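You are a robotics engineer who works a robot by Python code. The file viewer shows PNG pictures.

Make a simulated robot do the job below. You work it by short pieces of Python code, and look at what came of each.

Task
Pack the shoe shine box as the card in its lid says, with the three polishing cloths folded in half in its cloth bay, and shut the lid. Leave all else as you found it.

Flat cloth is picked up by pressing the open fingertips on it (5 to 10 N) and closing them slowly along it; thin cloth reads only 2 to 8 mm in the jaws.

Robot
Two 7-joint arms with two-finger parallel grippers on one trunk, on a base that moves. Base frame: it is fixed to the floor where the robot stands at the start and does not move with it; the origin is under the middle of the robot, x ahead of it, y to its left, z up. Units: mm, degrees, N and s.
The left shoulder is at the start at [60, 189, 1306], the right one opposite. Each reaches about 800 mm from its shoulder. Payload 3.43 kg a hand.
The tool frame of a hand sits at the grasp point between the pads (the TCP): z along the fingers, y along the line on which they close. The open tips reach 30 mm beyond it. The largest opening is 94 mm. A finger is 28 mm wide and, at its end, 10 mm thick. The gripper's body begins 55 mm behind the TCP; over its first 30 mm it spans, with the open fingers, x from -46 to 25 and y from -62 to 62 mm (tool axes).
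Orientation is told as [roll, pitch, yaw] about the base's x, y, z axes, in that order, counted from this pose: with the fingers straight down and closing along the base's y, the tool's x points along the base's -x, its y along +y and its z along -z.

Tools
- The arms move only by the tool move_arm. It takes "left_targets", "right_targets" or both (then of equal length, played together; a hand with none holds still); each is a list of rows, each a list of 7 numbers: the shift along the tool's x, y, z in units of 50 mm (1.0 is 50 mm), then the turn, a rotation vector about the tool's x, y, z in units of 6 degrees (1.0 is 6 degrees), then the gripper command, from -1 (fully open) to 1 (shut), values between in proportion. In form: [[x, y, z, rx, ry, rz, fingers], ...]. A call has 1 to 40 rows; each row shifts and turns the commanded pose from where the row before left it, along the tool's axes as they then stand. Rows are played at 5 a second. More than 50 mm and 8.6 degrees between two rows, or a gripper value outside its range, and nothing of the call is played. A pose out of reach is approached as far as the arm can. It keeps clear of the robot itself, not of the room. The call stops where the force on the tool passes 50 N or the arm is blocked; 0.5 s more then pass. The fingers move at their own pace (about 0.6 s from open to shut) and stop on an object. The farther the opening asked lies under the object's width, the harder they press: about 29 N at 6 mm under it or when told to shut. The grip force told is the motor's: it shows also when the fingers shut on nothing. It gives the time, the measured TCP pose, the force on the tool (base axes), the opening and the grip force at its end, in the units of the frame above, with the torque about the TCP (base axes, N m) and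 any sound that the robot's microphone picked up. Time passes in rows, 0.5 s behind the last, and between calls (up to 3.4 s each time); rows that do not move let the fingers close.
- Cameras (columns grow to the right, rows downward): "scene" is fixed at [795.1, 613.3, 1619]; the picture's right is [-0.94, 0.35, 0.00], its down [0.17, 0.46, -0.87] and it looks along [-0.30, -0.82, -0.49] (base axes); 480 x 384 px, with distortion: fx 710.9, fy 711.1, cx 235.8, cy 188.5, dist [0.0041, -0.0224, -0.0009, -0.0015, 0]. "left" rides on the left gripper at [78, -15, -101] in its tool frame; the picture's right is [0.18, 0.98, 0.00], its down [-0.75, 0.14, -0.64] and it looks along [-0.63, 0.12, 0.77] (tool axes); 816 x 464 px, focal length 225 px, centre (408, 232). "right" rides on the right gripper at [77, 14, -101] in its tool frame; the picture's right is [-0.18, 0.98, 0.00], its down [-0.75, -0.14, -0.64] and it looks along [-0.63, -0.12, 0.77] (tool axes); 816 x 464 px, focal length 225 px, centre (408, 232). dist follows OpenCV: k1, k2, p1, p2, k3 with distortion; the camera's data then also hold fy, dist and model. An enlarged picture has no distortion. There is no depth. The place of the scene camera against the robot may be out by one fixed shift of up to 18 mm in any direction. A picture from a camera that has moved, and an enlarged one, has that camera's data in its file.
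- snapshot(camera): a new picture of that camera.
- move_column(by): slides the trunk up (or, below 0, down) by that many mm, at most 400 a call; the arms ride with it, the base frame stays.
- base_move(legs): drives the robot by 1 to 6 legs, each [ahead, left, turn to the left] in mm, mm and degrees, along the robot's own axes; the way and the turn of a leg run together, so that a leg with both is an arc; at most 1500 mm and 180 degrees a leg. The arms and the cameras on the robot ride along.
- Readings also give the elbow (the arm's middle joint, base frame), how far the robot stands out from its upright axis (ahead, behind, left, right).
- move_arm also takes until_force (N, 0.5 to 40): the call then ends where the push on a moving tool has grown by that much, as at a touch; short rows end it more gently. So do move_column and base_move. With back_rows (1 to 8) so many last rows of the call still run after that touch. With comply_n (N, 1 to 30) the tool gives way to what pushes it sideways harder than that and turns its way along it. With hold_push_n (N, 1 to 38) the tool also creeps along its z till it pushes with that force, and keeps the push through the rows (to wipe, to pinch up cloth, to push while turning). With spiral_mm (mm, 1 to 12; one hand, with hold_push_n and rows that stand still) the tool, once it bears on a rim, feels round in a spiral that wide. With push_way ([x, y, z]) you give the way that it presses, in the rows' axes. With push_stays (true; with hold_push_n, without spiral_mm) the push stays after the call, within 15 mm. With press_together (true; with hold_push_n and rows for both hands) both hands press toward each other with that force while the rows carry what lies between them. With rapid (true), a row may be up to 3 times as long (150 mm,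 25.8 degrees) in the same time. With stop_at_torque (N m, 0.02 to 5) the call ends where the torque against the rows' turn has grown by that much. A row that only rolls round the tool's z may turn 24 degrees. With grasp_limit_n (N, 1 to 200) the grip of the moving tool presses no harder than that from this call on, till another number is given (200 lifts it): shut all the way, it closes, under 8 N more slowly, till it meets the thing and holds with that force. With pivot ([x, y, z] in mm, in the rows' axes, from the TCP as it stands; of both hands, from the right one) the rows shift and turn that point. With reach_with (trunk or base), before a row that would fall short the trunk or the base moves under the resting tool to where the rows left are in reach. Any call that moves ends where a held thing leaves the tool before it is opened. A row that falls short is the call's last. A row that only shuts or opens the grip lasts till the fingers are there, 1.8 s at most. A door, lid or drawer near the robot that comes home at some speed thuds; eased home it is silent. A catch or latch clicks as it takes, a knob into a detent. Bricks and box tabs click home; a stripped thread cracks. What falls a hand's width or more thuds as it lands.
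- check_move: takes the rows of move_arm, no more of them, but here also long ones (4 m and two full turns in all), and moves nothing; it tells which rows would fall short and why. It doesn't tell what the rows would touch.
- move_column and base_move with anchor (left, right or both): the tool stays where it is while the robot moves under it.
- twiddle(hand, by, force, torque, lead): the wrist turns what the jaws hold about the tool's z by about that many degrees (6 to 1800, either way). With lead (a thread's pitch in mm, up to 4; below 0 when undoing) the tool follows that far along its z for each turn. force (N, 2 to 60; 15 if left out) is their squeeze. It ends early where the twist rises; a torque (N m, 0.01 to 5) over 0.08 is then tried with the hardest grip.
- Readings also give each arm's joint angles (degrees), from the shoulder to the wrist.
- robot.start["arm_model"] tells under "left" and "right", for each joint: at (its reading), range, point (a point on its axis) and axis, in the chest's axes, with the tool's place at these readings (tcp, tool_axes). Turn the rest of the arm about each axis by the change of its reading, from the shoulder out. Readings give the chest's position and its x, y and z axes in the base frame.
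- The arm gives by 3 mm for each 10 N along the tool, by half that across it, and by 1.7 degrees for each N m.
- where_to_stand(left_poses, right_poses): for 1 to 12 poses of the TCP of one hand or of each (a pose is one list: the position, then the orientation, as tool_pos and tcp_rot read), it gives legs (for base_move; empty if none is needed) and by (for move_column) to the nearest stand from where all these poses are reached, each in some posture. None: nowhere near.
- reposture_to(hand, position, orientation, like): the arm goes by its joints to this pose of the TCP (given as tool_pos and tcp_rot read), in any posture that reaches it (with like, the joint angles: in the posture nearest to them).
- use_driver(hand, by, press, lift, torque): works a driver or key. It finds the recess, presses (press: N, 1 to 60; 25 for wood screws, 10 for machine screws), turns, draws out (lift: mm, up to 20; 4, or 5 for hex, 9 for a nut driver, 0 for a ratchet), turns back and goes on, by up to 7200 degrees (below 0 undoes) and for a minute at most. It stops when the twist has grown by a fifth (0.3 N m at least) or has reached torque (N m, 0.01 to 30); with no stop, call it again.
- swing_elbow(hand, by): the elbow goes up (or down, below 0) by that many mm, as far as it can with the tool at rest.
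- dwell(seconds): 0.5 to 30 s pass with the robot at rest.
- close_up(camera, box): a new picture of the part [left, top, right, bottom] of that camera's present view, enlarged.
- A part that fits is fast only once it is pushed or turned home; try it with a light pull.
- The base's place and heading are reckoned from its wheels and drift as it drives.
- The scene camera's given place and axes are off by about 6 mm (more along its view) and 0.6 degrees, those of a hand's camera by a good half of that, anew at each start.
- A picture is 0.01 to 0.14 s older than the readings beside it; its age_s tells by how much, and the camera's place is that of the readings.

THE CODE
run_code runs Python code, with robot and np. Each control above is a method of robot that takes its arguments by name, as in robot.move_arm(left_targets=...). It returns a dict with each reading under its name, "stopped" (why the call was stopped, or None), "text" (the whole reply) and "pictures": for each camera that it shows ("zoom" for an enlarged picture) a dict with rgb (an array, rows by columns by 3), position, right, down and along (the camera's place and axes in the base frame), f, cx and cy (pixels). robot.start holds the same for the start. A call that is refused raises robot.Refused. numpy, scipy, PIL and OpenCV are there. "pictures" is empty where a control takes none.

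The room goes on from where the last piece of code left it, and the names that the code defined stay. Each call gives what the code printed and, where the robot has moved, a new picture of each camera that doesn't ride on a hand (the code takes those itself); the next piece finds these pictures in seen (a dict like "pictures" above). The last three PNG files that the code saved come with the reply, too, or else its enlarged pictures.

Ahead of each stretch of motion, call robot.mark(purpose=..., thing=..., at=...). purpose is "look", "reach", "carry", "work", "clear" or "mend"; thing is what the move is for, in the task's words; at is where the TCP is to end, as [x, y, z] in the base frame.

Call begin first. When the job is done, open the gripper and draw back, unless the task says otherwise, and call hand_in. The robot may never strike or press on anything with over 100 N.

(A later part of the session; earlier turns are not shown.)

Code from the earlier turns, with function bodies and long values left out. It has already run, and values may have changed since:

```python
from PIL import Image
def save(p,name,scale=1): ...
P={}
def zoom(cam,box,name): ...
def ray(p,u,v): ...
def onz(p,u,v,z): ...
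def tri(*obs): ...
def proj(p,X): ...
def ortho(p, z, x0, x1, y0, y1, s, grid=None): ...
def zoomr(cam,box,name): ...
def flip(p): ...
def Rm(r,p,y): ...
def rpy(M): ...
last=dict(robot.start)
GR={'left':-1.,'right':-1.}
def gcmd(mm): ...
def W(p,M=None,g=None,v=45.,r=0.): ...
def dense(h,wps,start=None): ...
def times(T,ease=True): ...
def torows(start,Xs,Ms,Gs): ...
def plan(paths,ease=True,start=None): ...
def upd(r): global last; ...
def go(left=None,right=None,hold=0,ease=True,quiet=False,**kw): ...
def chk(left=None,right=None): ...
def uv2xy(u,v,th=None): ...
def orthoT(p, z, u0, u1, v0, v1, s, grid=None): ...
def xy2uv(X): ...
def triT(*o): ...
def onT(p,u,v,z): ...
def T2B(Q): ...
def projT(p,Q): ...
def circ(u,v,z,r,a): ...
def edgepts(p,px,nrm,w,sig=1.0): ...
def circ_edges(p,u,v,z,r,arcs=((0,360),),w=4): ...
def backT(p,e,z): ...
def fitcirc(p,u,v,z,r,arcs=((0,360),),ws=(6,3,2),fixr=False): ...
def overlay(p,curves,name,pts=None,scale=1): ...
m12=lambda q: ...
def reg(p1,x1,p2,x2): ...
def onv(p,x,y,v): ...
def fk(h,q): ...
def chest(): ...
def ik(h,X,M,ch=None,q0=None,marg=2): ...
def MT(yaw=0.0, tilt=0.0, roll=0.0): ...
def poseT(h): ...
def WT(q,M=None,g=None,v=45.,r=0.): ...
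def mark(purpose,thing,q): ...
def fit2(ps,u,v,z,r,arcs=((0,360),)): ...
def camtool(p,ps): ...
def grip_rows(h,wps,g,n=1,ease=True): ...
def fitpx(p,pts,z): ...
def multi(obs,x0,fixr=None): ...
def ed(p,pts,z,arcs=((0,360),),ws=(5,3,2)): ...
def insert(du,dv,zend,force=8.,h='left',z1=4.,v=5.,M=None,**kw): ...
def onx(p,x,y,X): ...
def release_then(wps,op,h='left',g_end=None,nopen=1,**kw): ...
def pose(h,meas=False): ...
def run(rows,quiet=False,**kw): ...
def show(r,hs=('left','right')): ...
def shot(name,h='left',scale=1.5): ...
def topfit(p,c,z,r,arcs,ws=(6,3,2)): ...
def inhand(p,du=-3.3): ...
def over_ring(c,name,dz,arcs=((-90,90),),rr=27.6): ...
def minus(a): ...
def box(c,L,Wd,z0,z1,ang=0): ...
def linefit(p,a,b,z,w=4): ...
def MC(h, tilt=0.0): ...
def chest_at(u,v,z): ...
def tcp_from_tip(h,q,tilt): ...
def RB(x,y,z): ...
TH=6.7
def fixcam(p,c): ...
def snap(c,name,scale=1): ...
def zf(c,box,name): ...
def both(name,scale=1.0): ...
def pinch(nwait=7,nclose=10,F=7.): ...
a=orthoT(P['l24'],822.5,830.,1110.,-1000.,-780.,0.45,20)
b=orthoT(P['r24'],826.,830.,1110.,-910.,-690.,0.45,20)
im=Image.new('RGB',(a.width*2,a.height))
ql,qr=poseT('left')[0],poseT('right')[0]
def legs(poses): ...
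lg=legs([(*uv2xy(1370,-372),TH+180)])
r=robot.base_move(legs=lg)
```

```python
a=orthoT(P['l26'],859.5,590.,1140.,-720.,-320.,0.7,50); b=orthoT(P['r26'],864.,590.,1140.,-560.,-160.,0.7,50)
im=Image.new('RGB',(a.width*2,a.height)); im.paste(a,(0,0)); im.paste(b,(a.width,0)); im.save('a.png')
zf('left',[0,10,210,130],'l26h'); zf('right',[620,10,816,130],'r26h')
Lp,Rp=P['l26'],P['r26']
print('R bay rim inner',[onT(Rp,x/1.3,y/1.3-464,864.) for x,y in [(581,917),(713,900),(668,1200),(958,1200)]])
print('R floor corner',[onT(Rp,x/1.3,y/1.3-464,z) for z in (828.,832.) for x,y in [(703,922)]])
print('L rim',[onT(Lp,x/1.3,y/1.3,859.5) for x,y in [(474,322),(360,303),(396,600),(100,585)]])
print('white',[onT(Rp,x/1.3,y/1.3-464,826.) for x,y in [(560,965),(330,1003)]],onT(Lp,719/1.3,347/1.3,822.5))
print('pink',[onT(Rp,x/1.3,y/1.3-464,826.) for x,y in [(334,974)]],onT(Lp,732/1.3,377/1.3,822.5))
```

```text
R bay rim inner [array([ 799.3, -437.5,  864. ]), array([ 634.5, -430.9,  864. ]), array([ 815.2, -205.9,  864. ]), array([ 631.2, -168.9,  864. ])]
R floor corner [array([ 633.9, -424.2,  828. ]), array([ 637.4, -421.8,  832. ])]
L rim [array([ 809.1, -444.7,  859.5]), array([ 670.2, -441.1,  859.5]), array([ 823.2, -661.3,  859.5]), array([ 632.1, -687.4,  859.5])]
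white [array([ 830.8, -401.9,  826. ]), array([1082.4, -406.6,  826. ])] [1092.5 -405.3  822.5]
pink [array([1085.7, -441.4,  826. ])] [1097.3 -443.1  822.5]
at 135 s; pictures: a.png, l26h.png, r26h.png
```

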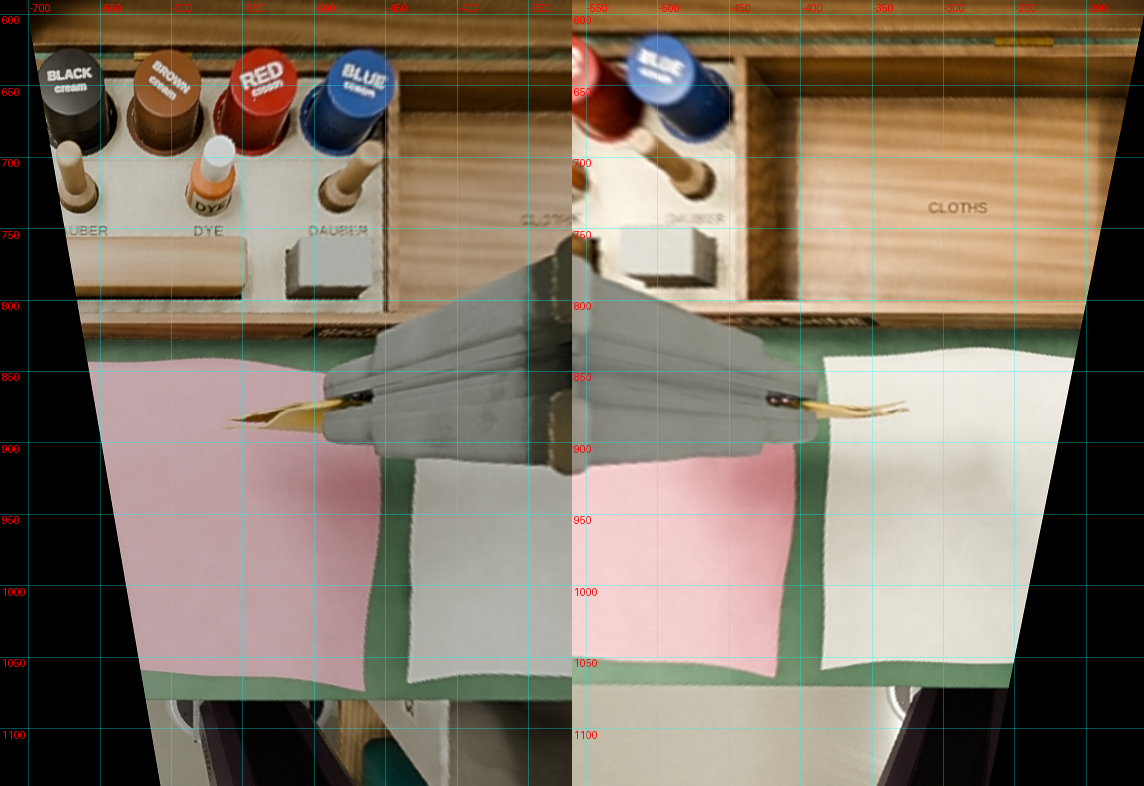

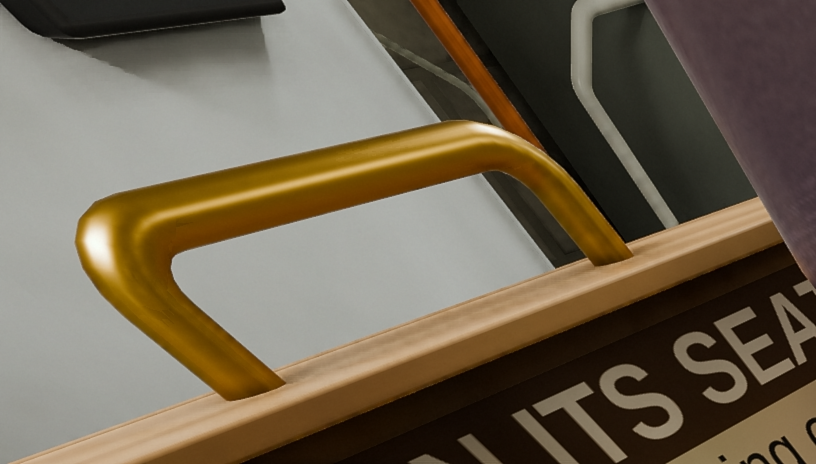

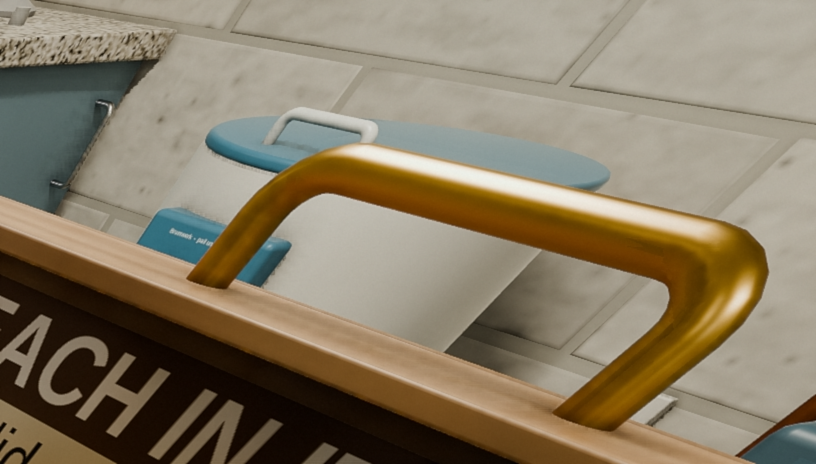

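```python
print('handle',triT((P['l26h'],253,392),(P['r26h'],208,281)),triT((P['l26h'],613,260),(P['r26h'],587,419)))
OFF=np.array([-7.,210.3,5.5])
def two(wps,off=None):
    off=OFF if off is None else off
    L_=[];R_=[]
    for (u,v,z,tl,g,sp,rr) in wps:
        L_.append(WT(tcp_from_tip('left',[u,v,z],tl),MC('left',tl),g,v=sp,r=rr))
        R_.append(WT(tcp_from_tip('right',np.array([u,v,z])+off,tl),MC('right',tl),g,v=sp,r=rr))
    return dict(left=L_,right=R_)
toA=[(850,-391,1003,5,1.,35,50),(680,-391,1000,30,1.,30,30),(660,-391,955,30,1.,15,0)]
lay=[(660,-391,934,30,1.,12,8),(720,-391,882,26,1.,12,30),(762,-391,836,20,1.,10,0)]
chk(**two(toA+lay))
```

```text
handle (array([ 576.3, -470.6, 1045.1]), [4.4, 4.4]) (array([ 577.1, -379.7, 1045.6]), [4.5, 4.5])
28 rows: every row is in reach
at 135 s; pictures: scene
```

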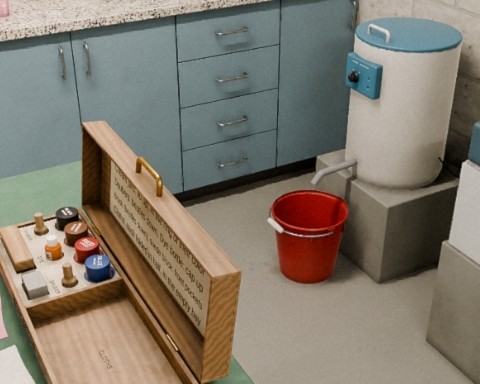

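```python
mark('carry','yellow polishing cloth',tcp_from_tip('left',[762,-391,836],20))
r=go(**two(toA)); both('27',1.3); zoom('scene',[0,190,240,384],'s27.png');
```

```text
t 138.9 stopped: None
  left uvz [ 674.8 -389.5  980.4] [30.1, 0.2, 96.7] F [ 0.1  0.3 -0.8] open 2.6 grip 29.2 J [-16.7, 64.7, 12.1, 44.7, -17.3, 30.6, -60.2]
  right uvz [ 668.  -178.9  985.3] [-29.7, -0.2, -83.1] F [-0.3  0.   0. ] open 2.6 grip 13.2 J [-0.8, 61.5, 9.9, 54.3, 0.2, 24.5, -89.9]
s27.png (384, 480, 3) {'position': array([ 794.9,  613.4, 1619. ]), 'right': array([-0.9,  0.3,  0. ]), 'down': array([ 0.2,  0.5, -0.9]), 'along': array([-0.3, -0.8, -0.5]), 'f': 1406.7, 'cx': 468.6, 'cy': -3.1, 'age_s': 0.071}
at 140 s; pictures: scene, b27.png, s27.png
```

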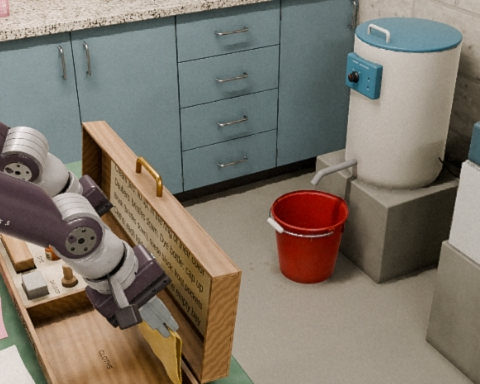

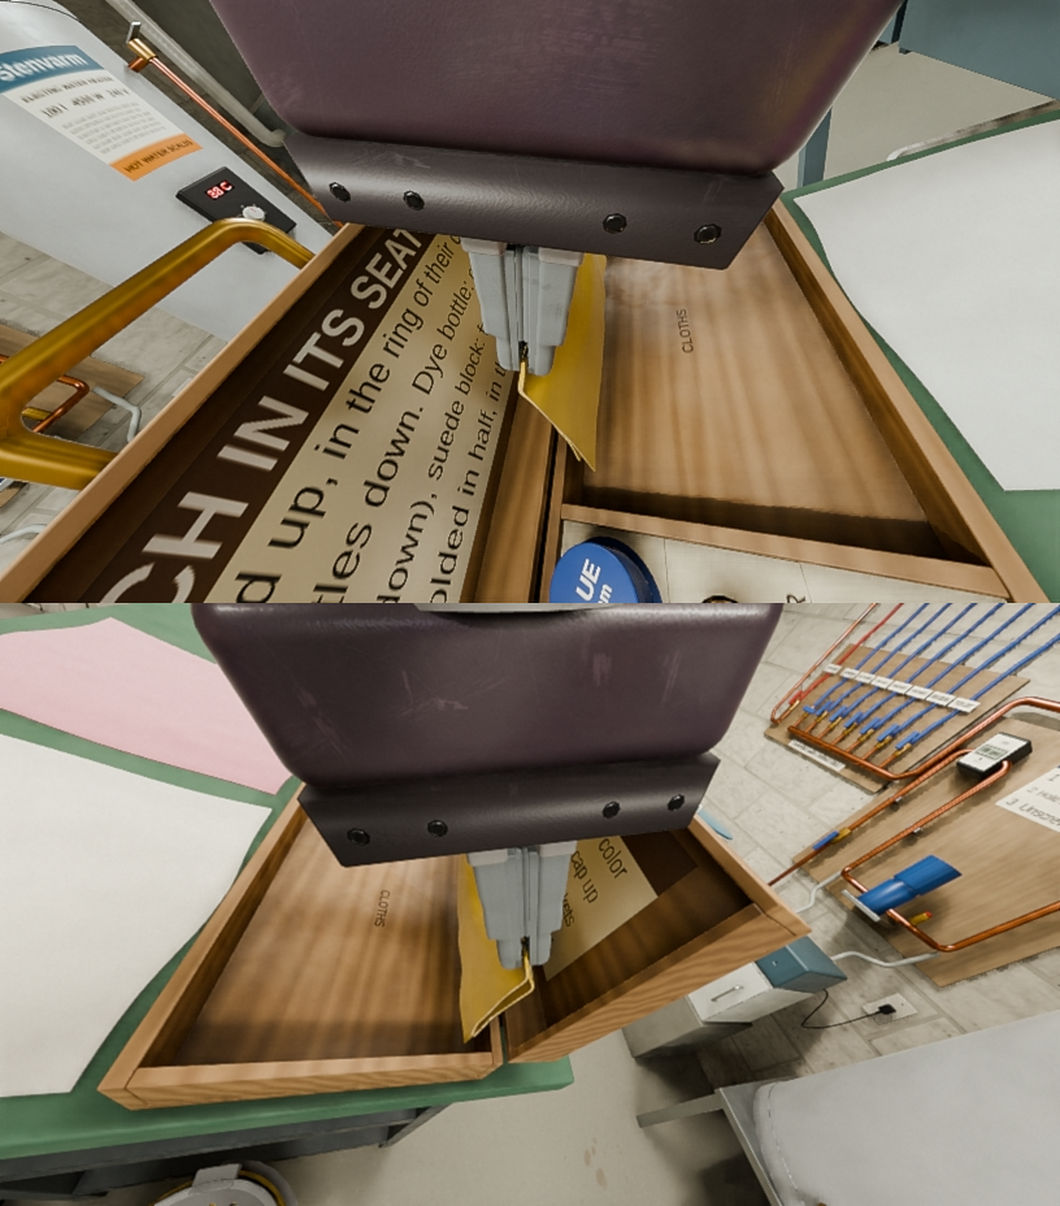

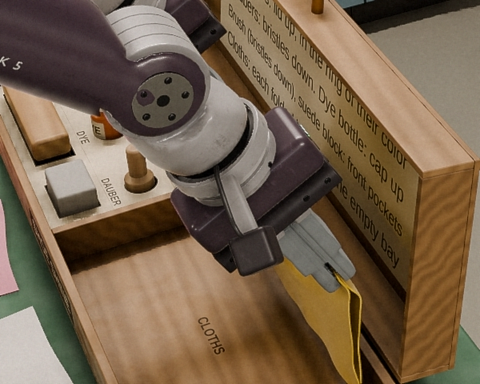

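```python
Lp,Rp=P['l27'],P['r27']
print('L corners',[onv(Lp,x/1.3,y/1.3,-414) for x,y in [(595,471),(580,460),(521,392)]])
print('R corners',[onv(Rp,x/1.3,y/1.3-464,-161) for x,y in [(467,1042),(530,985)]])
print('L bay',[onT(Lp,x/1.3,y/1.3,859.5) for x,y in [(563,503),(992,566)]],[onT(Lp,x/1.3,y/1.3,z) for z in (826.,) for x,y in [(581,478),(930,522)]])
print('R bay',[onT(Rp,x/1.3,y/1.3-464,864.) for x,y in [(138,1067),(490,1052),(100,1089)]],[onT(Rp,x/1.3,y/1.3-464,z) for z in (828.,832.) for x,y in [(172,1063)]])
print('white R',[onT(Rp,x/1.3,y/1.3-464,827.) for x,y in [(72,1091),(270,807)]],'white L',[onT(Lp,x/1.3,y/1.3,822.) for x,y in [(1004,490),(794,199)]])
print('pink R',[onT(Rp,x/1.3,y/1.3-464,827.) for x,y in [(276,795),(112,619)]])
```

```text
L corners [array([ 642.3, -414. ,  812. ]), array([ 641.9, -414. ,  841.7]), array([ 659.3, -414. ,  954.3])]
R corners [array([ 647.3, -161. ,  859. ]), array([ 645.1, -161. ,  948.3])]
L bay [array([ 640.2, -443.5,  859.5]), array([ 807.4, -442.4,  859.5])] [array([ 636.9, -422.4,  826. ]), array([ 808.1, -425.3,  826. ])]
R bay [array([ 801.2, -152.9,  864. ]), array([ 632.3, -152.2,  864. ]), array([ 808.2, -145.2,  864. ])] [array([ 801.8, -164.4,  828. ]), array([ 800.7, -163.3,  832. ])]
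white R [array([ 830.6, -154.3,  827. ]), array([ 831.5, -402. ,  827. ])] white L [array([ 838.3, -408.8,  822. ]), array([ 837.6, -164.3,  822. ])]
pink R [array([ 833.3, -424.3,  827. ]), array([1063.2, -673.1,  827. ])]
at 140 s; pictures: none, as the robot has not moved
```

```python
lay=[(667,-400,936,30,1.,10,8),(724,-400,884,26,1.,12,30),(763,-400,837,20,1.,10,0)]
r=go(**two(lay)); both('28',1.3); zoom('scene',[0,190,240,384],'s27.png');
```

```text
t 143.1 stopped: None
  left uvz [ 773.2 -400.2  865.2] [19.9, 0.2, 96.9] F [ 0.5  0.3 -0.2] open 2.6 grip 28.6 J [-17.7, 61.0, 24.7, 57.4, -19.8, 18.9, -54.0]
  right uvz [ 767.  -190.5  870.8] [-20.1, -0.3, -83.3] F [-0.2  0.1  0.2] open 2.6 grip 13.3 J [-2.3, 59.4, 21.1, 67.0, -1.6, 12.3, -86.7]
s27.png (384, 480, 3) {'position': array([ 794.9,  613.4, 1619. ]), 'right': array([-0.9,  0.3,  0. ]), 'down': array([ 0.2,  0.5, -0.9]), 'along': array([-0.3, -0.8, -0.5]), 'f': 1406.7, 'cx': 468.6, 'cy': -3.1, 'age_s': 0.11}
at 143 s; pictures: scene, b28.png, s27.png
```

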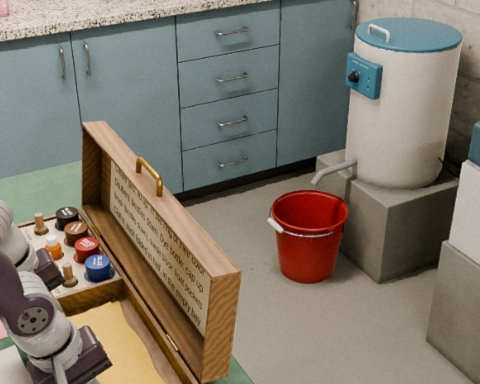

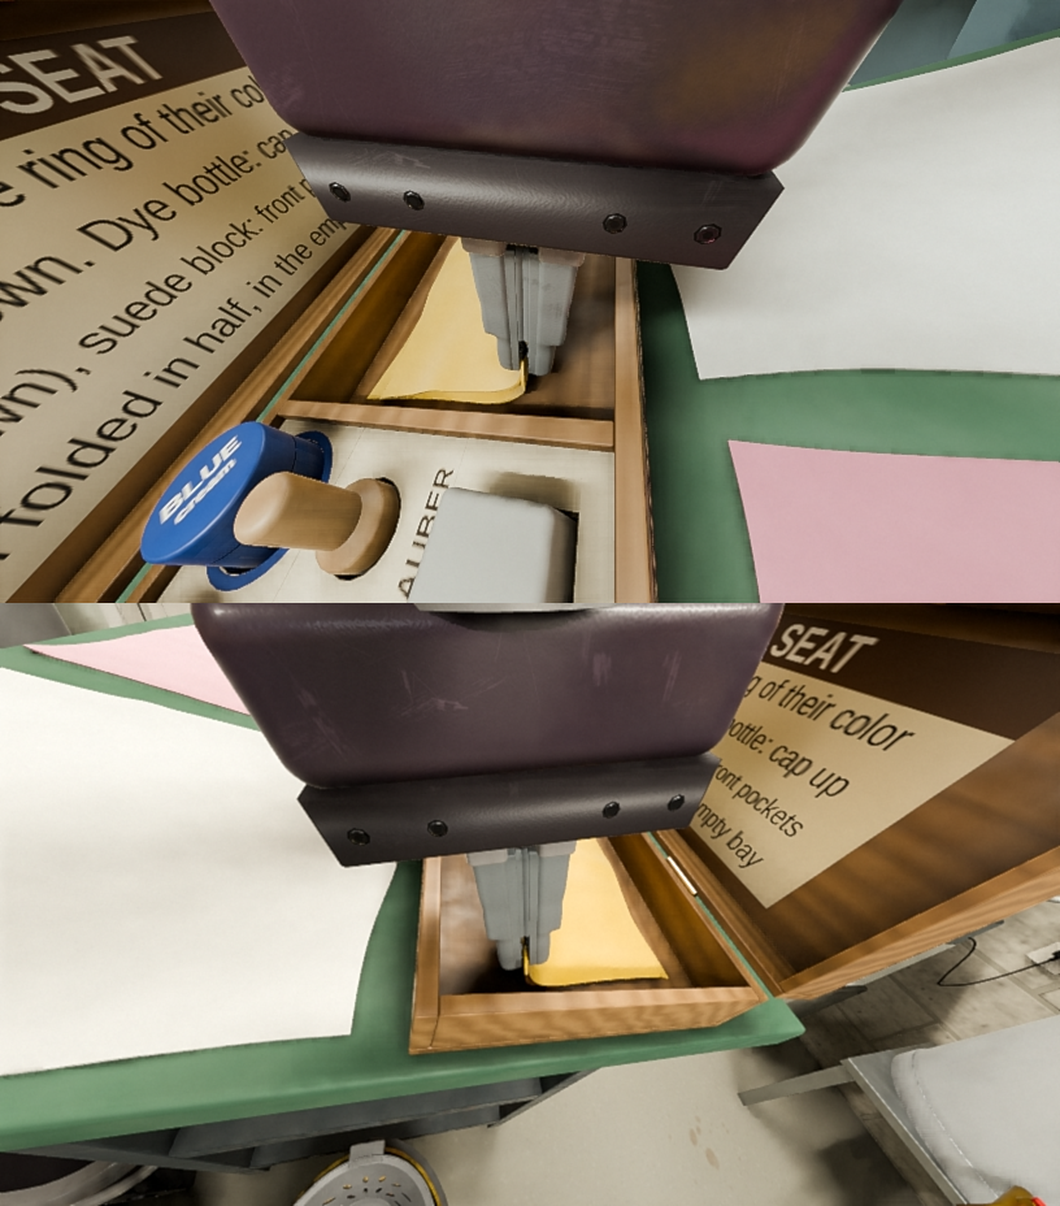

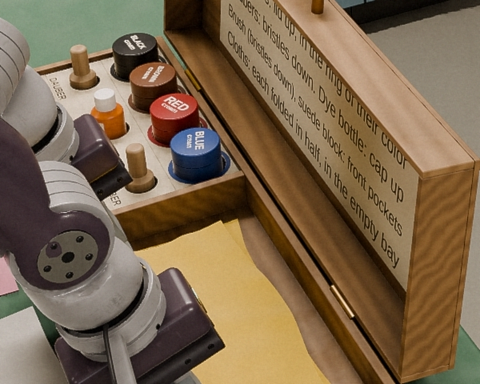

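```python
print('white L edge',[onT(P['l28'],x/1.3,y/1.3,822.) for x,y in [(700,380),(830,370),(920,370),(1050,376)]],'R edge',[onT(P['r28'],x/1.3,y/1.3-464,827.) for x,y in [(351,1034),(200,1048),(100,1060),(5,1075)]])
def release_to(tl,tr,op=18.,op2=50.,zc=905.):
    g=gcmd(op); paths={}
    for h,t in (('left',tl),('right',tr)):
        q,M=poseT(h); ax=xy2uv(M[:,2]); GR[h]=g
        a=q-ax*58; mid=np.array([a[0]+0.7*(t[0]-a[0]),t[1],max(a[2],zc+30)+(0 if h=='left' else 0)])
        paths[h]=[WT(a,M,g,v=18,r=15),WT(mid,MC(h),gcmd(op2),v=40,r=40),WT(t,MC(h),gcmd(op2),v=25)]
    rows=plan(paths)
    for h in rows: rows[h]=[[0,0,0,0,0,0,g]]+rows[h]
    return run(rows)
tl=np.array([963.,-390,862.]); tr=np.array([954.,-177,867.])
mark('reach','white polishing cloth',tl-[0,0,10])
r=release_to(tl,tr); both('29',1.3); zoom('scene',[0,230,190,384],'s27.png');
```

```text
white L edge [array([ 839. , -409.6,  822. ]), array([ 883.9, -404.5,  822. ]), array([ 908.5, -404.3,  822. ]), array([ 936.6, -406.2,  822. ])] R edge [array([ 831.8, -154.3,  827. ]), array([ 876.8, -152.9,  827. ]), array([ 899.4, -151.4,  827. ]), array([ 916.8, -149.2,  827. ])]
t 146.2 stopped: None
  left uvz [ 963.5 -389.6  862.5] [0.1, 0.2, 96.8] F [ 0.1  0.2 -0.8] open 49.7 grip 0.1 J [-24.8, 42.6, 35.4, 85.1, -0.9, 16.9, -63.8]
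  right uvz [ 953.8 -177.6  867.6] [-0.1, -0.1, -83.4] F [-0.  -0.1  0.1] open 50.4 grip 0.0 J [-0.9, 41.1, 33.1, 93.5, 0.3, 12.1, -89.7]
s27.png (384, 480, 3) {'position': array([ 794.9,  613.4, 1619. ]), 'right': array([-0.9,  0.3,  0. ]), 'down': array([ 0.2,  0.5, -0.9]), 'along': array([-0.3, -0.8, -0.5]), 'f': 1772.3, 'cx': 590.5, 'cy': -103.6, 'age_s': 0.087}
at 146 s; pictures: scene, b29.png, s27.png
```

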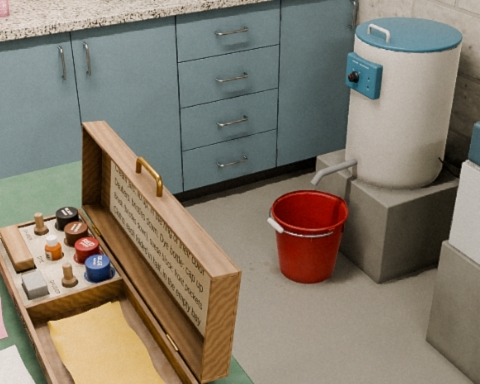

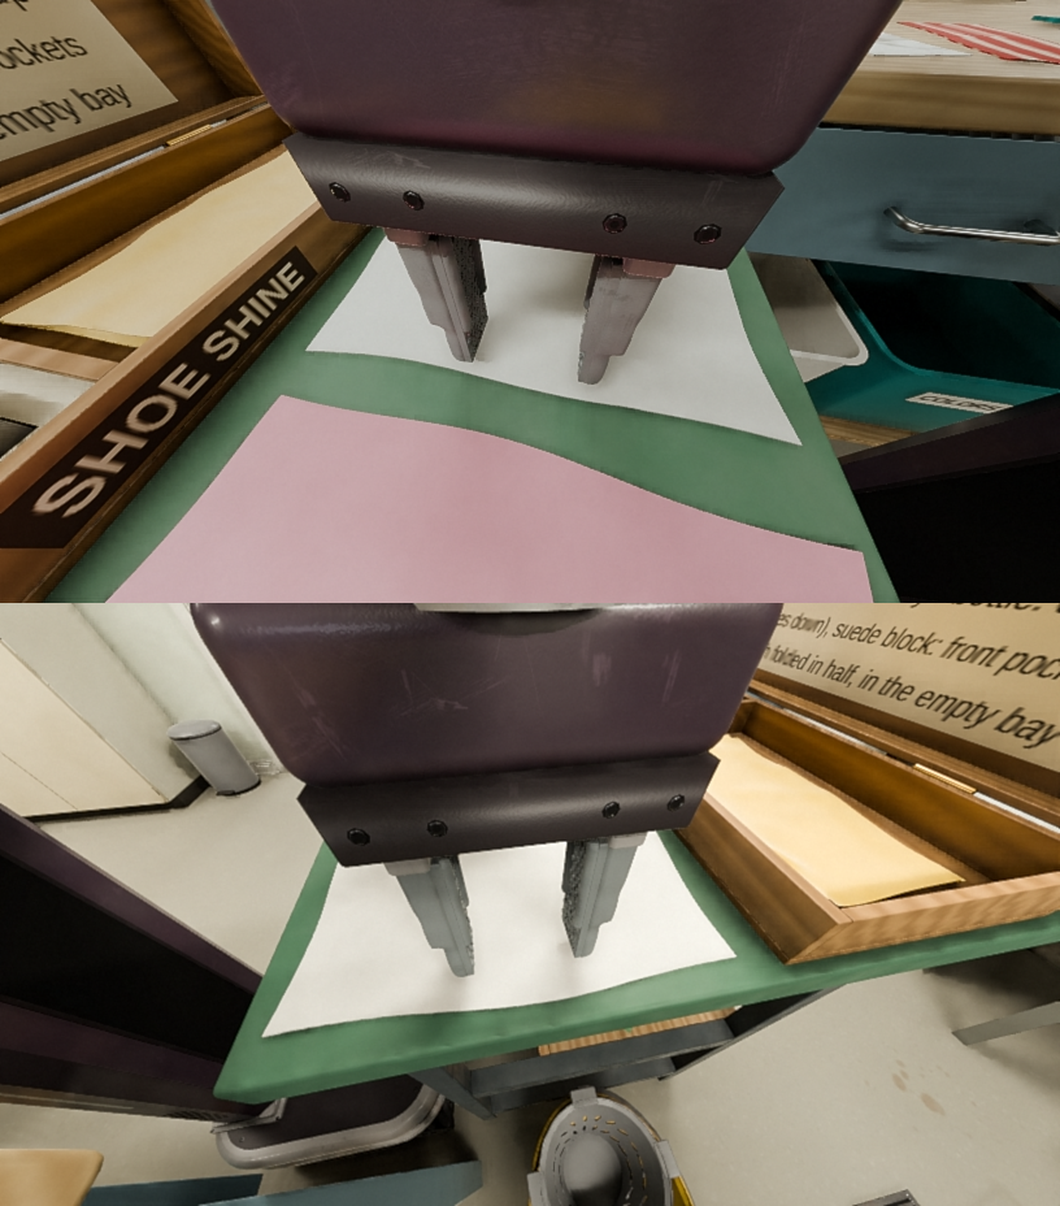

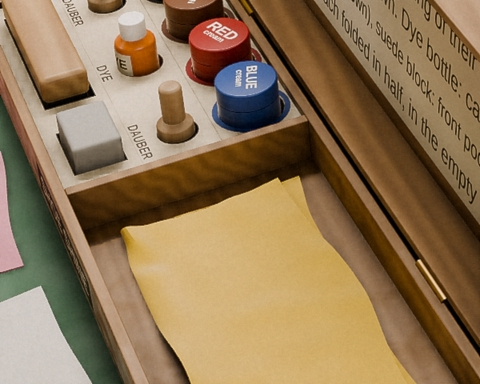

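```python
print('L',[onT(P['l29'],x/1.3,y/1.3,822.) for x,y in [(306,350),(802,445),(520,387),(360,275),(735,300)]],poseT('left')[0])
print('R',[onT(P['r29'],x/1.3,y/1.3-464,827.) for x,y in [(736,957),(262,1037),(520,1000),(680,885),(322,905)]],poseT('right')[0])
print('pink L',[onT(P['l29'],x/1.3,y/1.3,822.) for x,y in [(281,395),(862,552),(530,448)]])
```

```text
L [array([ 840.3, -408.6,  822. ]), array([1091.5, -410.2,  822. ]), array([ 961.6, -407.3,  822. ]), array([ 837.6, -349.6,  822. ]), array([1083.5, -325.6,  822. ])] [ 963.5 -389.6  862.5]
R [array([ 834.3, -153.1,  827. ]), array([1081.4, -155.7,  827. ]), array([ 958.8, -151. ,  827. ]), array([ 836.8, -210.8,  827. ]), array([1075. , -236.9,  827. ])] [ 953.8 -177.6  867.6]
pink L [array([ 845.2, -433.7,  822. ]), array([1098.7, -445.8,  822. ]), array([ 971.9, -434.3,  822. ])]
at 146 s; pictures: none, as the robot has not moved
```

```python
def pinch(dl,dr,nwait=7,nclose=8,F=7.):
    rows={}
    for h,d in (('left',dl),('right',dr)):
        g0=GR[h]; s=pose(h)[1].T@T2B([d[0],d[1],0.])/50.
        rows[h]=[[float(s[0]),float(s[1]),0,0,0,0,g0]]+[[0,0,0,0,0,0,g0]]*(nwait-1)+[[0,0,0,0,0,0,float(g)] for g in np.linspace(g0,1,nclose+1)[1:]]+[[0,0,0,0,0,0,1.]]
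    return run(rows,hold_push_n=F)
mark('work','white polishing cloth',[964,-386,851])
r=pinch((0.5,4),(3,4)); both('30',1.3); zf('left',[355,240,455,320],'zl'); zf('right',[355,230,455,310],'zr');
```

```text
t 151.7 stopped: None
  left uvz [ 964.6 -386.   849.9] [0.0, 0.0, 96.9] F [ 2.2 -1.1  5.1] open 2.3 grip 28.9 J [-25.2, 44.9, 35.5, 83.4, -0.1, 16.1, -64.1]
  right uvz [ 955.8 -173.3  854.5] [-0.5, -0.1, -83.3] F [-2.1 -0.8  7. ] open 2.3 grip 29.5 J [-0.2, 43.2, 33.7, 92.4, 0.3, 10.1, -90.5]
at 152 s; pictures: scene, b30.png, zl.png, zr.png
```

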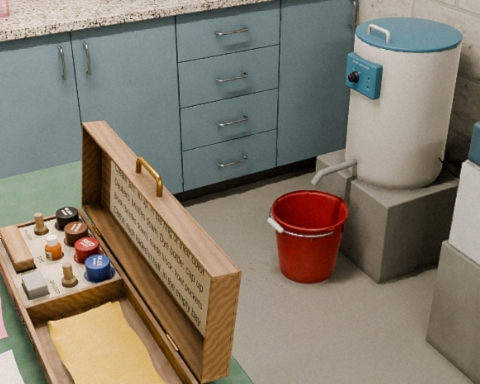

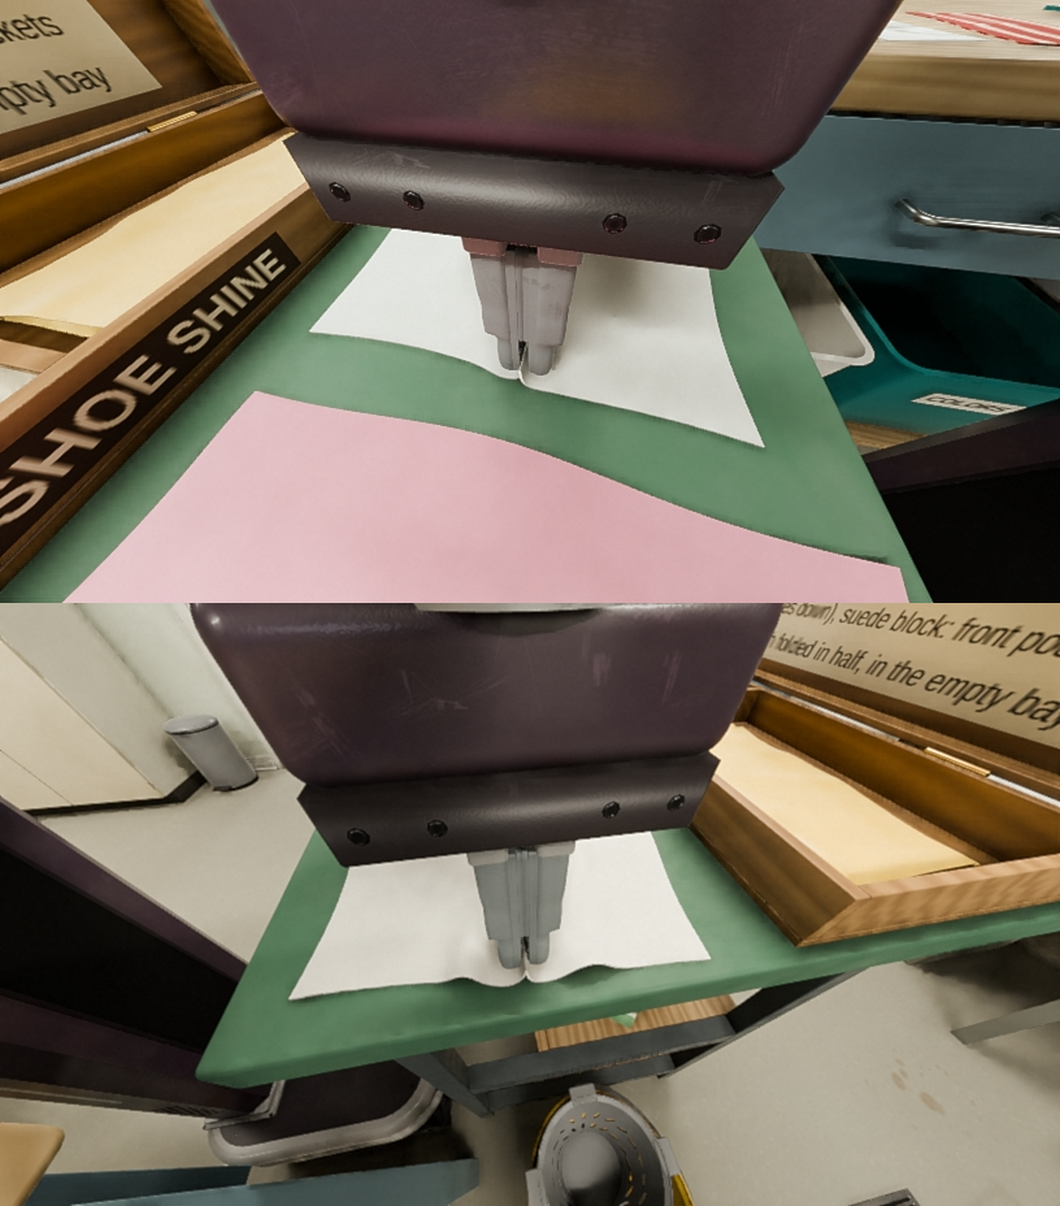

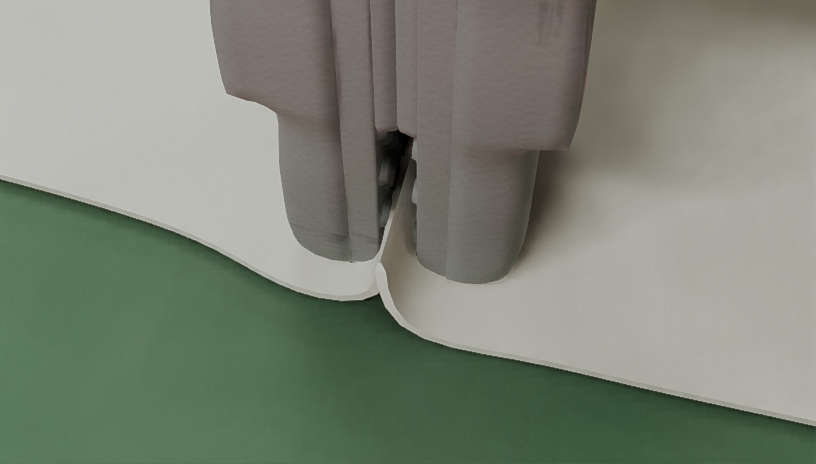

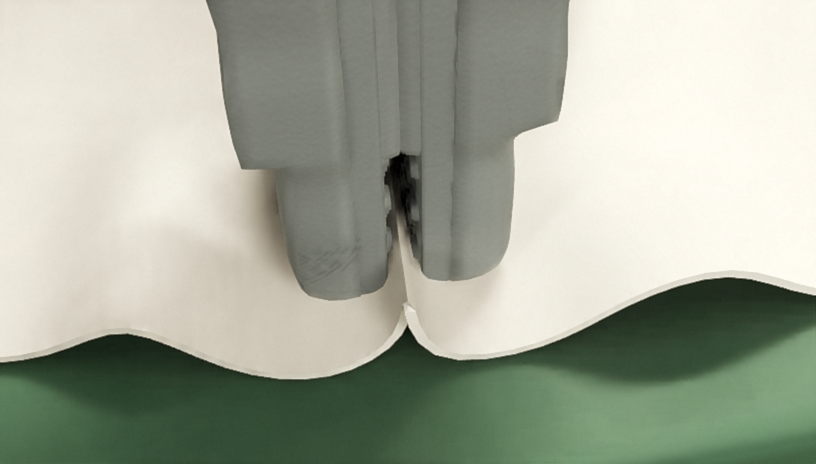

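```python
print('L',[onT(P['l30'],x/1.3,y/1.3,822.) for x,y in [(310,331),(765,447)]],'R',[onT(P['r30'],x/1.3,y/1.3-464,827.) for x,y in [(710,958),(289,999)]])
ql,qr=poseT('left')[0],poseT('right')[0]; OFF=np.array([-8.,qr[1]-ql[1],5.3]); print(OFF)
toA=[(ql[0],ql[1],975,0,1.,22,45),(860,-403,1002,8,1.,30,40),(682,-403,1000,30,1.,30,30),(663,-403,957,30,1.,15,0)]
mark('carry','white polishing cloth',tcp_from_tip('left',[763,-403,841],20))
r=go(**two(toA)); both('31',1.3); zoom('scene',[0,190,240,384],'s27.png');
```

```text
L [array([ 848.3, -399.6,  822. ]), array([1067.4, -415.1,  822. ])] R [array([ 860.8, -145.8,  827. ]), array([1066.5, -161.2,  827. ])]
[ -8.  212.7   5.3]
t 156.2 stopped: None
  left uvz [ 676.3 -402.9  981.1] [29.8, 0.2, 96.8] F [ 0.6  0.3 -0.4] open 2.3 grip 28.8 J [-15.4, 63.0, 12.8, 47.0, -16.6, 29.2, -61.6]
  right uvz [ 671.1 -189.5  985.7] [-30.0, -0.2, -83.1] F [-0.4 -0.1  0. ] open 2.3 grip 28.6 J [-2.0, 59.8, 11.9, 54.7, -1.5, 23.4, -87.4]
s27.png (384, 480, 3) {'position': array([ 794.9,  613.4, 1619. ]), 'right': array([-0.9,  0.3,  0. ]), 'down': array([ 0.2,  0.5, -0.9]), 'along': array([-0.3, -0.8, -0.5]), 'f': 1406.7, 'cx': 468.6, 'cy': -3.1, 'age_s': 0.076}
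at 157 s; pictures: scene, b31.png, s27.png
```

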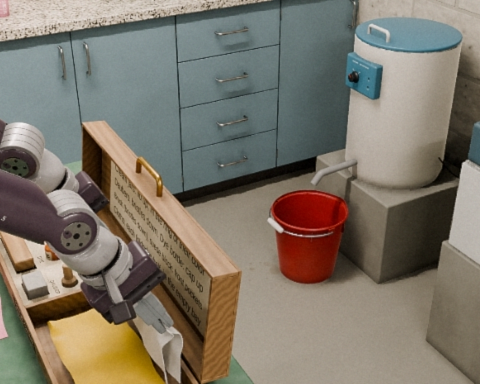

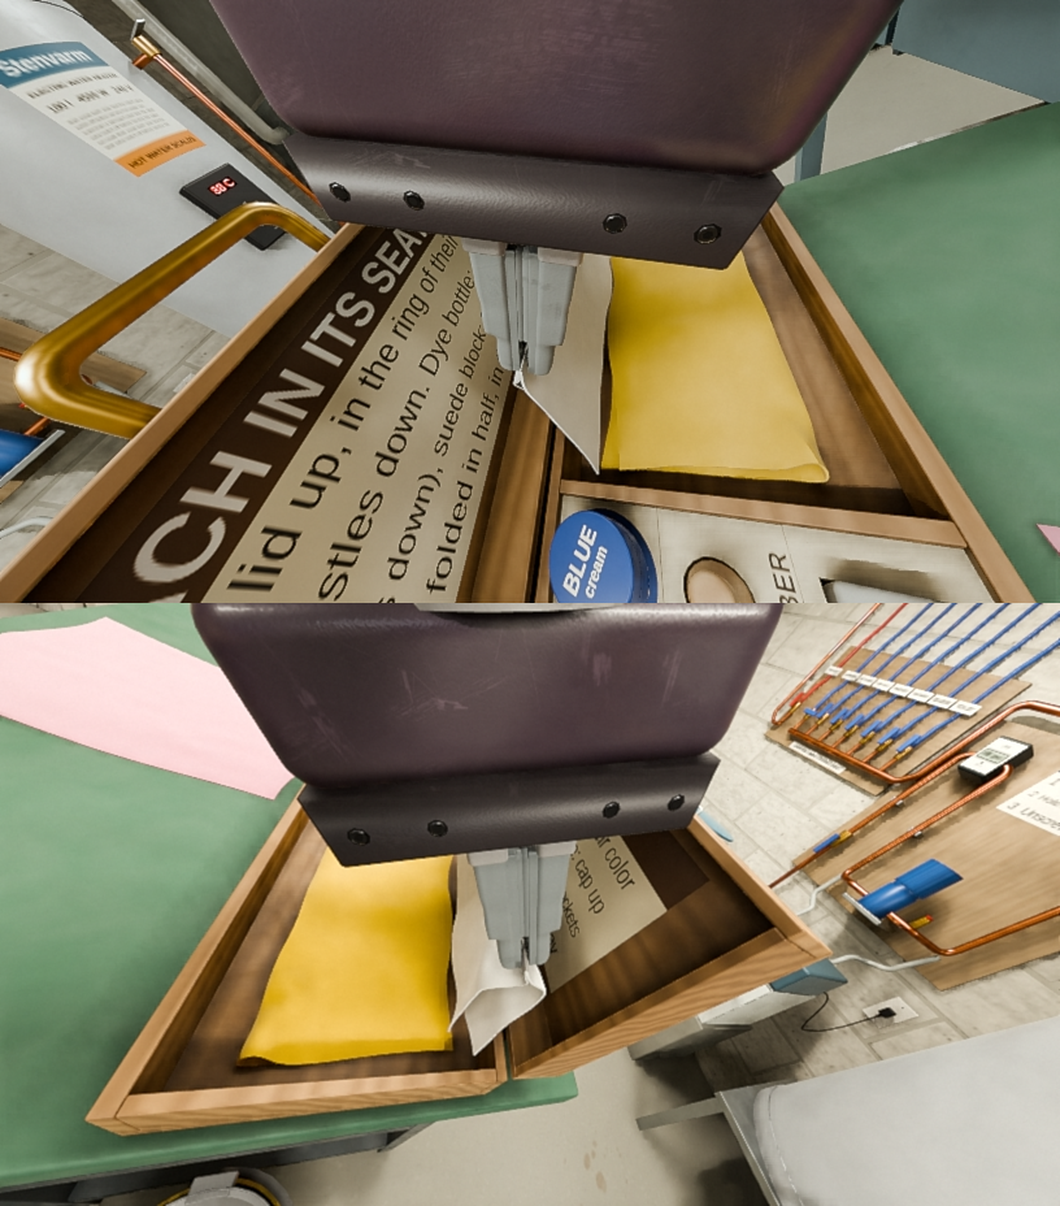

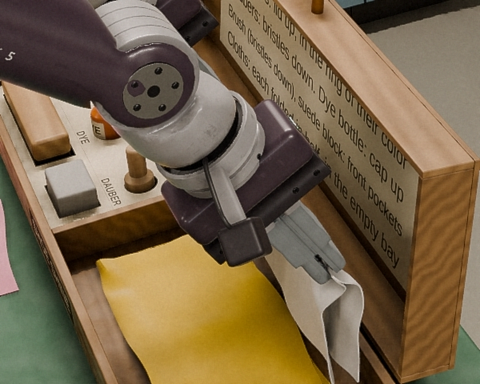

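```python
Lp,Rp=P['l31'],P['r31']
for z in (845.,855.): print(z,'R',[onT(Rp,x/1.3,y/1.3-464,z) for x,y in [(449,1033),(473,1055),(453,905)]],'L',[onT(Lp,x/1.3,y/1.3,z-6) for x,y in [(598,473),(604,350),(611,290)]])
print('yellow R',[onT(Rp,x/1.3,y/1.3-464,835.) for x,y in [(240,1062),(452,1050)]],'L',[onT(Lp,x/1.3,y/1.3,829.) for x,y in [(828,478),(603,469)]])
print('pink R',[onT(Rp,x/1.3,y/1.3-464,827.) for x,y in [(274,798),(106,618)]])
zf('right',[300,260,460,380],'zr'); zf('left',[0,130,270,350],'l31h');
```

```text
845.0 R [array([ 657.7, -183. ,  845. ]), array([ 639.4, -166.6,  845. ]), array([ 652.5, -313.7,  845. ])] L [array([ 657.3, -433.8,  839. ]), array([ 659.1, -334.3,  839. ]), array([ 664.8, -261.6,  839. ])]
855.0 R [array([ 661. , -179.5,  855. ]), array([ 643.5, -163.9,  855. ]), array([ 656. , -304.5,  855. ])] L [array([ 661. , -435.9,  849. ]), array([ 662.7, -340.8,  849. ]), array([ 668.2, -271.3,  849. ])]
yellow R [array([ 774.6, -171.9,  835. ]), array([ 652.1, -173.7,  835. ])] L [array([ 781. , -423.6,  829. ]), array([ 657.3, -428.9,  829. ])]
pink R [array([ 834.7, -427.8,  827. ]), array([1064.5, -674.3,  827. ])]
at 157 s; pictures: zr.png, l31h.png
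```

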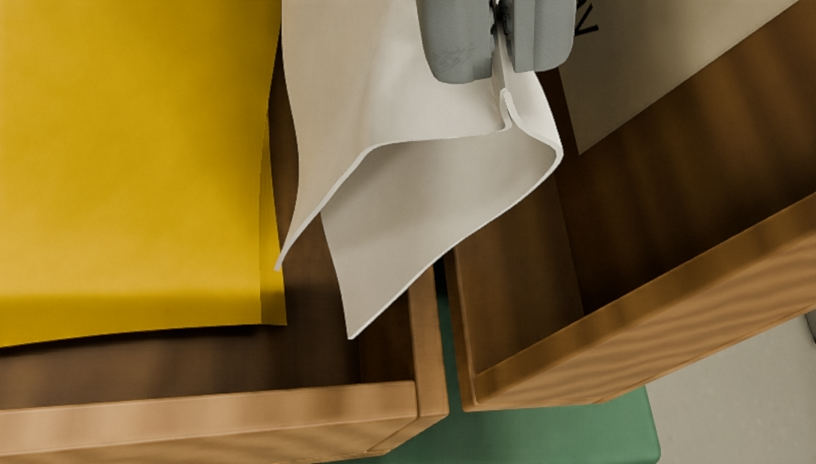

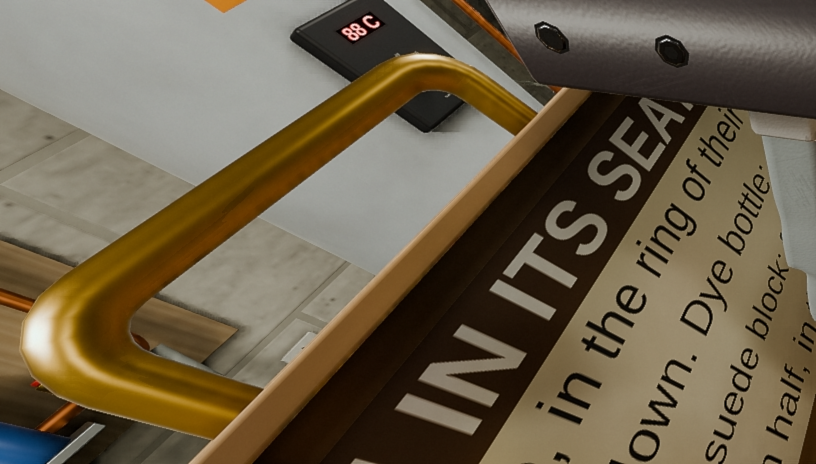

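```python
lay=[(669,-402,941,30,1.,10,6),(730,-402,893,26,1.,12,35),(767,-402,843,20,1.,10,0)]
r=go(**two(lay)); both('32',1.3); zoom('scene',[0,190,240,384],'s27.png');
```

```text
t 160.7 stopped: None
  left uvz [ 777.5 -402.4  870.7] [20.0, 0.2, 96.9] F [ 0.3  0.2 -0.3] open 2.3 grip 28.9 J [-17.6, 59.0, 25.5, 59.5, -21.0, 18.0, -52.8]
  right uvz [ 768.6 -190.2  876.3] [-19.8, 0.0, -83.4] F [-0.4  0.2  0. ] open 2.3 grip 28.7 J [-2.4, 57.8, 22.5, 66.7, -3.3, 13.1, -84.9]
s27.png (384, 480, 3) {'position': array([ 794.9,  613.4, 1619. ]), 'right': array([-0.9,  0.3,  0. ]), 'down': array([ 0.2,  0.5, -0.9]), 'along': array([-0.3, -0.8, -0.5]), 'f': 1406.7, 'cx': 468.6, 'cy': -3.1, 'age_s': 0.117}
at 161 s; pictures: scene, b32.png, s27.png
```

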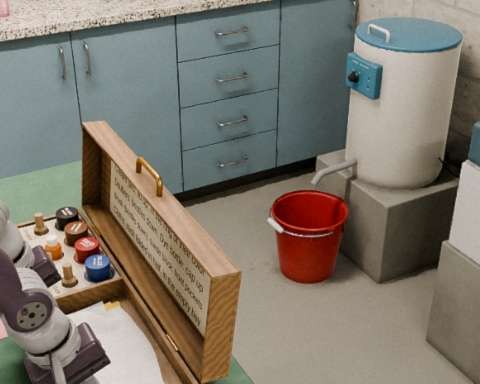

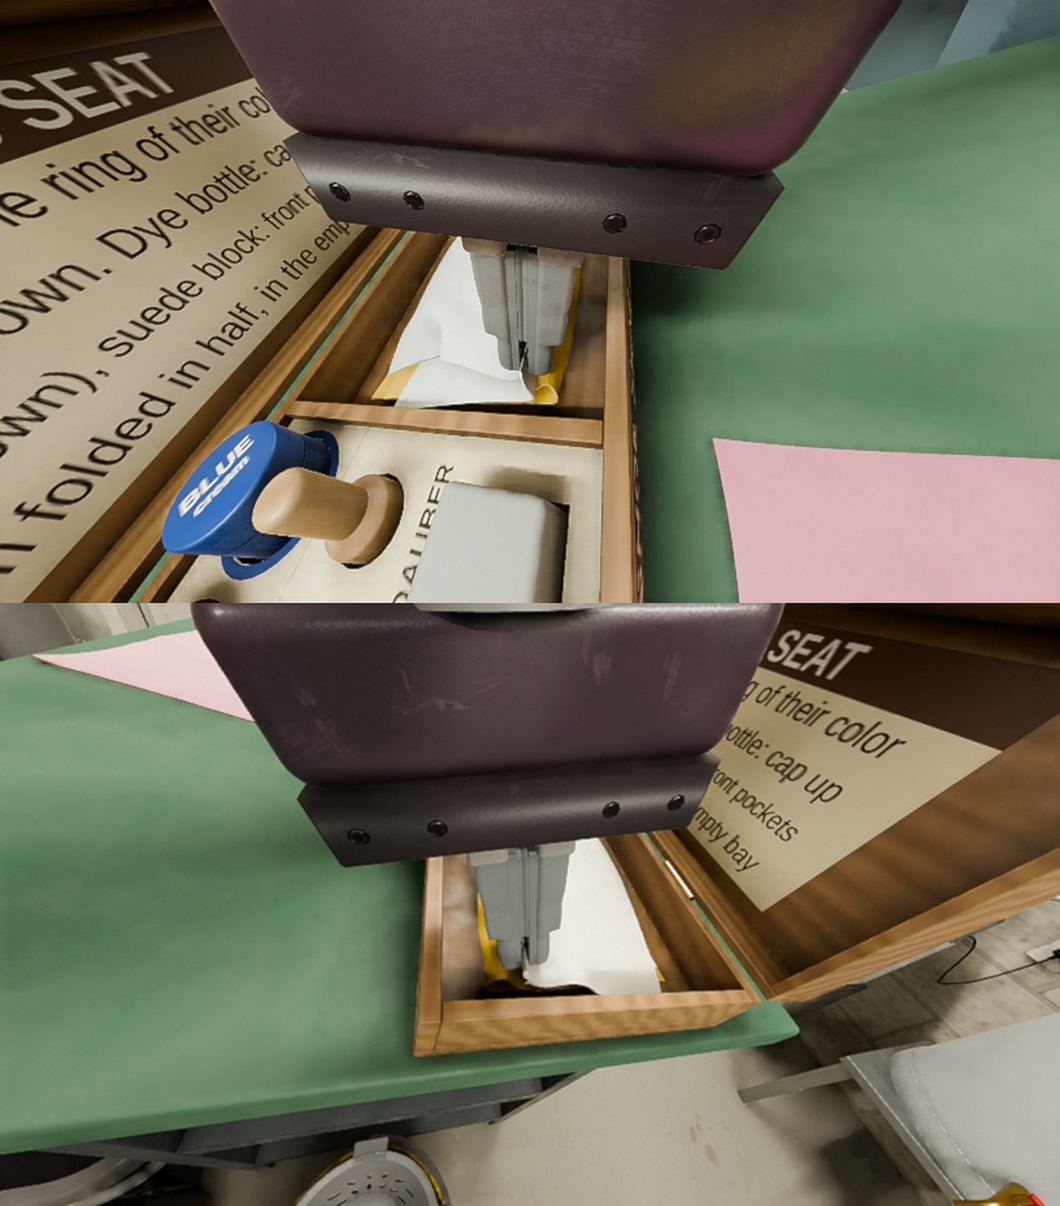

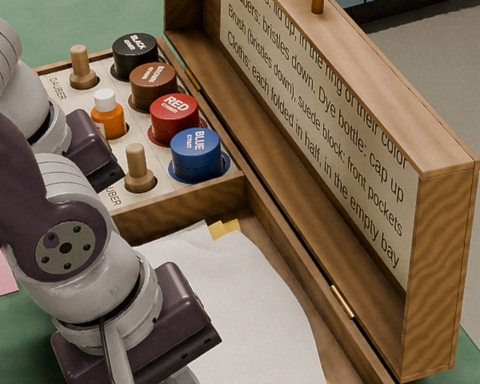

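```python
zf('left',[270,210,440,330],'zl'); zf('right',[355,220,530,320],'zr'); zoom('scene',[70,285,150,350],'s27.png');
```

```text
s27.png (384, 480, 3) {'position': array([ 794.9,  613.4, 1619. ]), 'right': array([-0.9,  0.3,  0. ]), 'down': array([ 0.2,  0.5, -0.9]), 'along': array([-0.3, -0.8, -0.5]), 'f': 4202.2, 'cx': 982.5, 'cy': -570.5, 'age_s': 0.117}
at 161 s; pictures: zl.png, zr.png, s27.png
```

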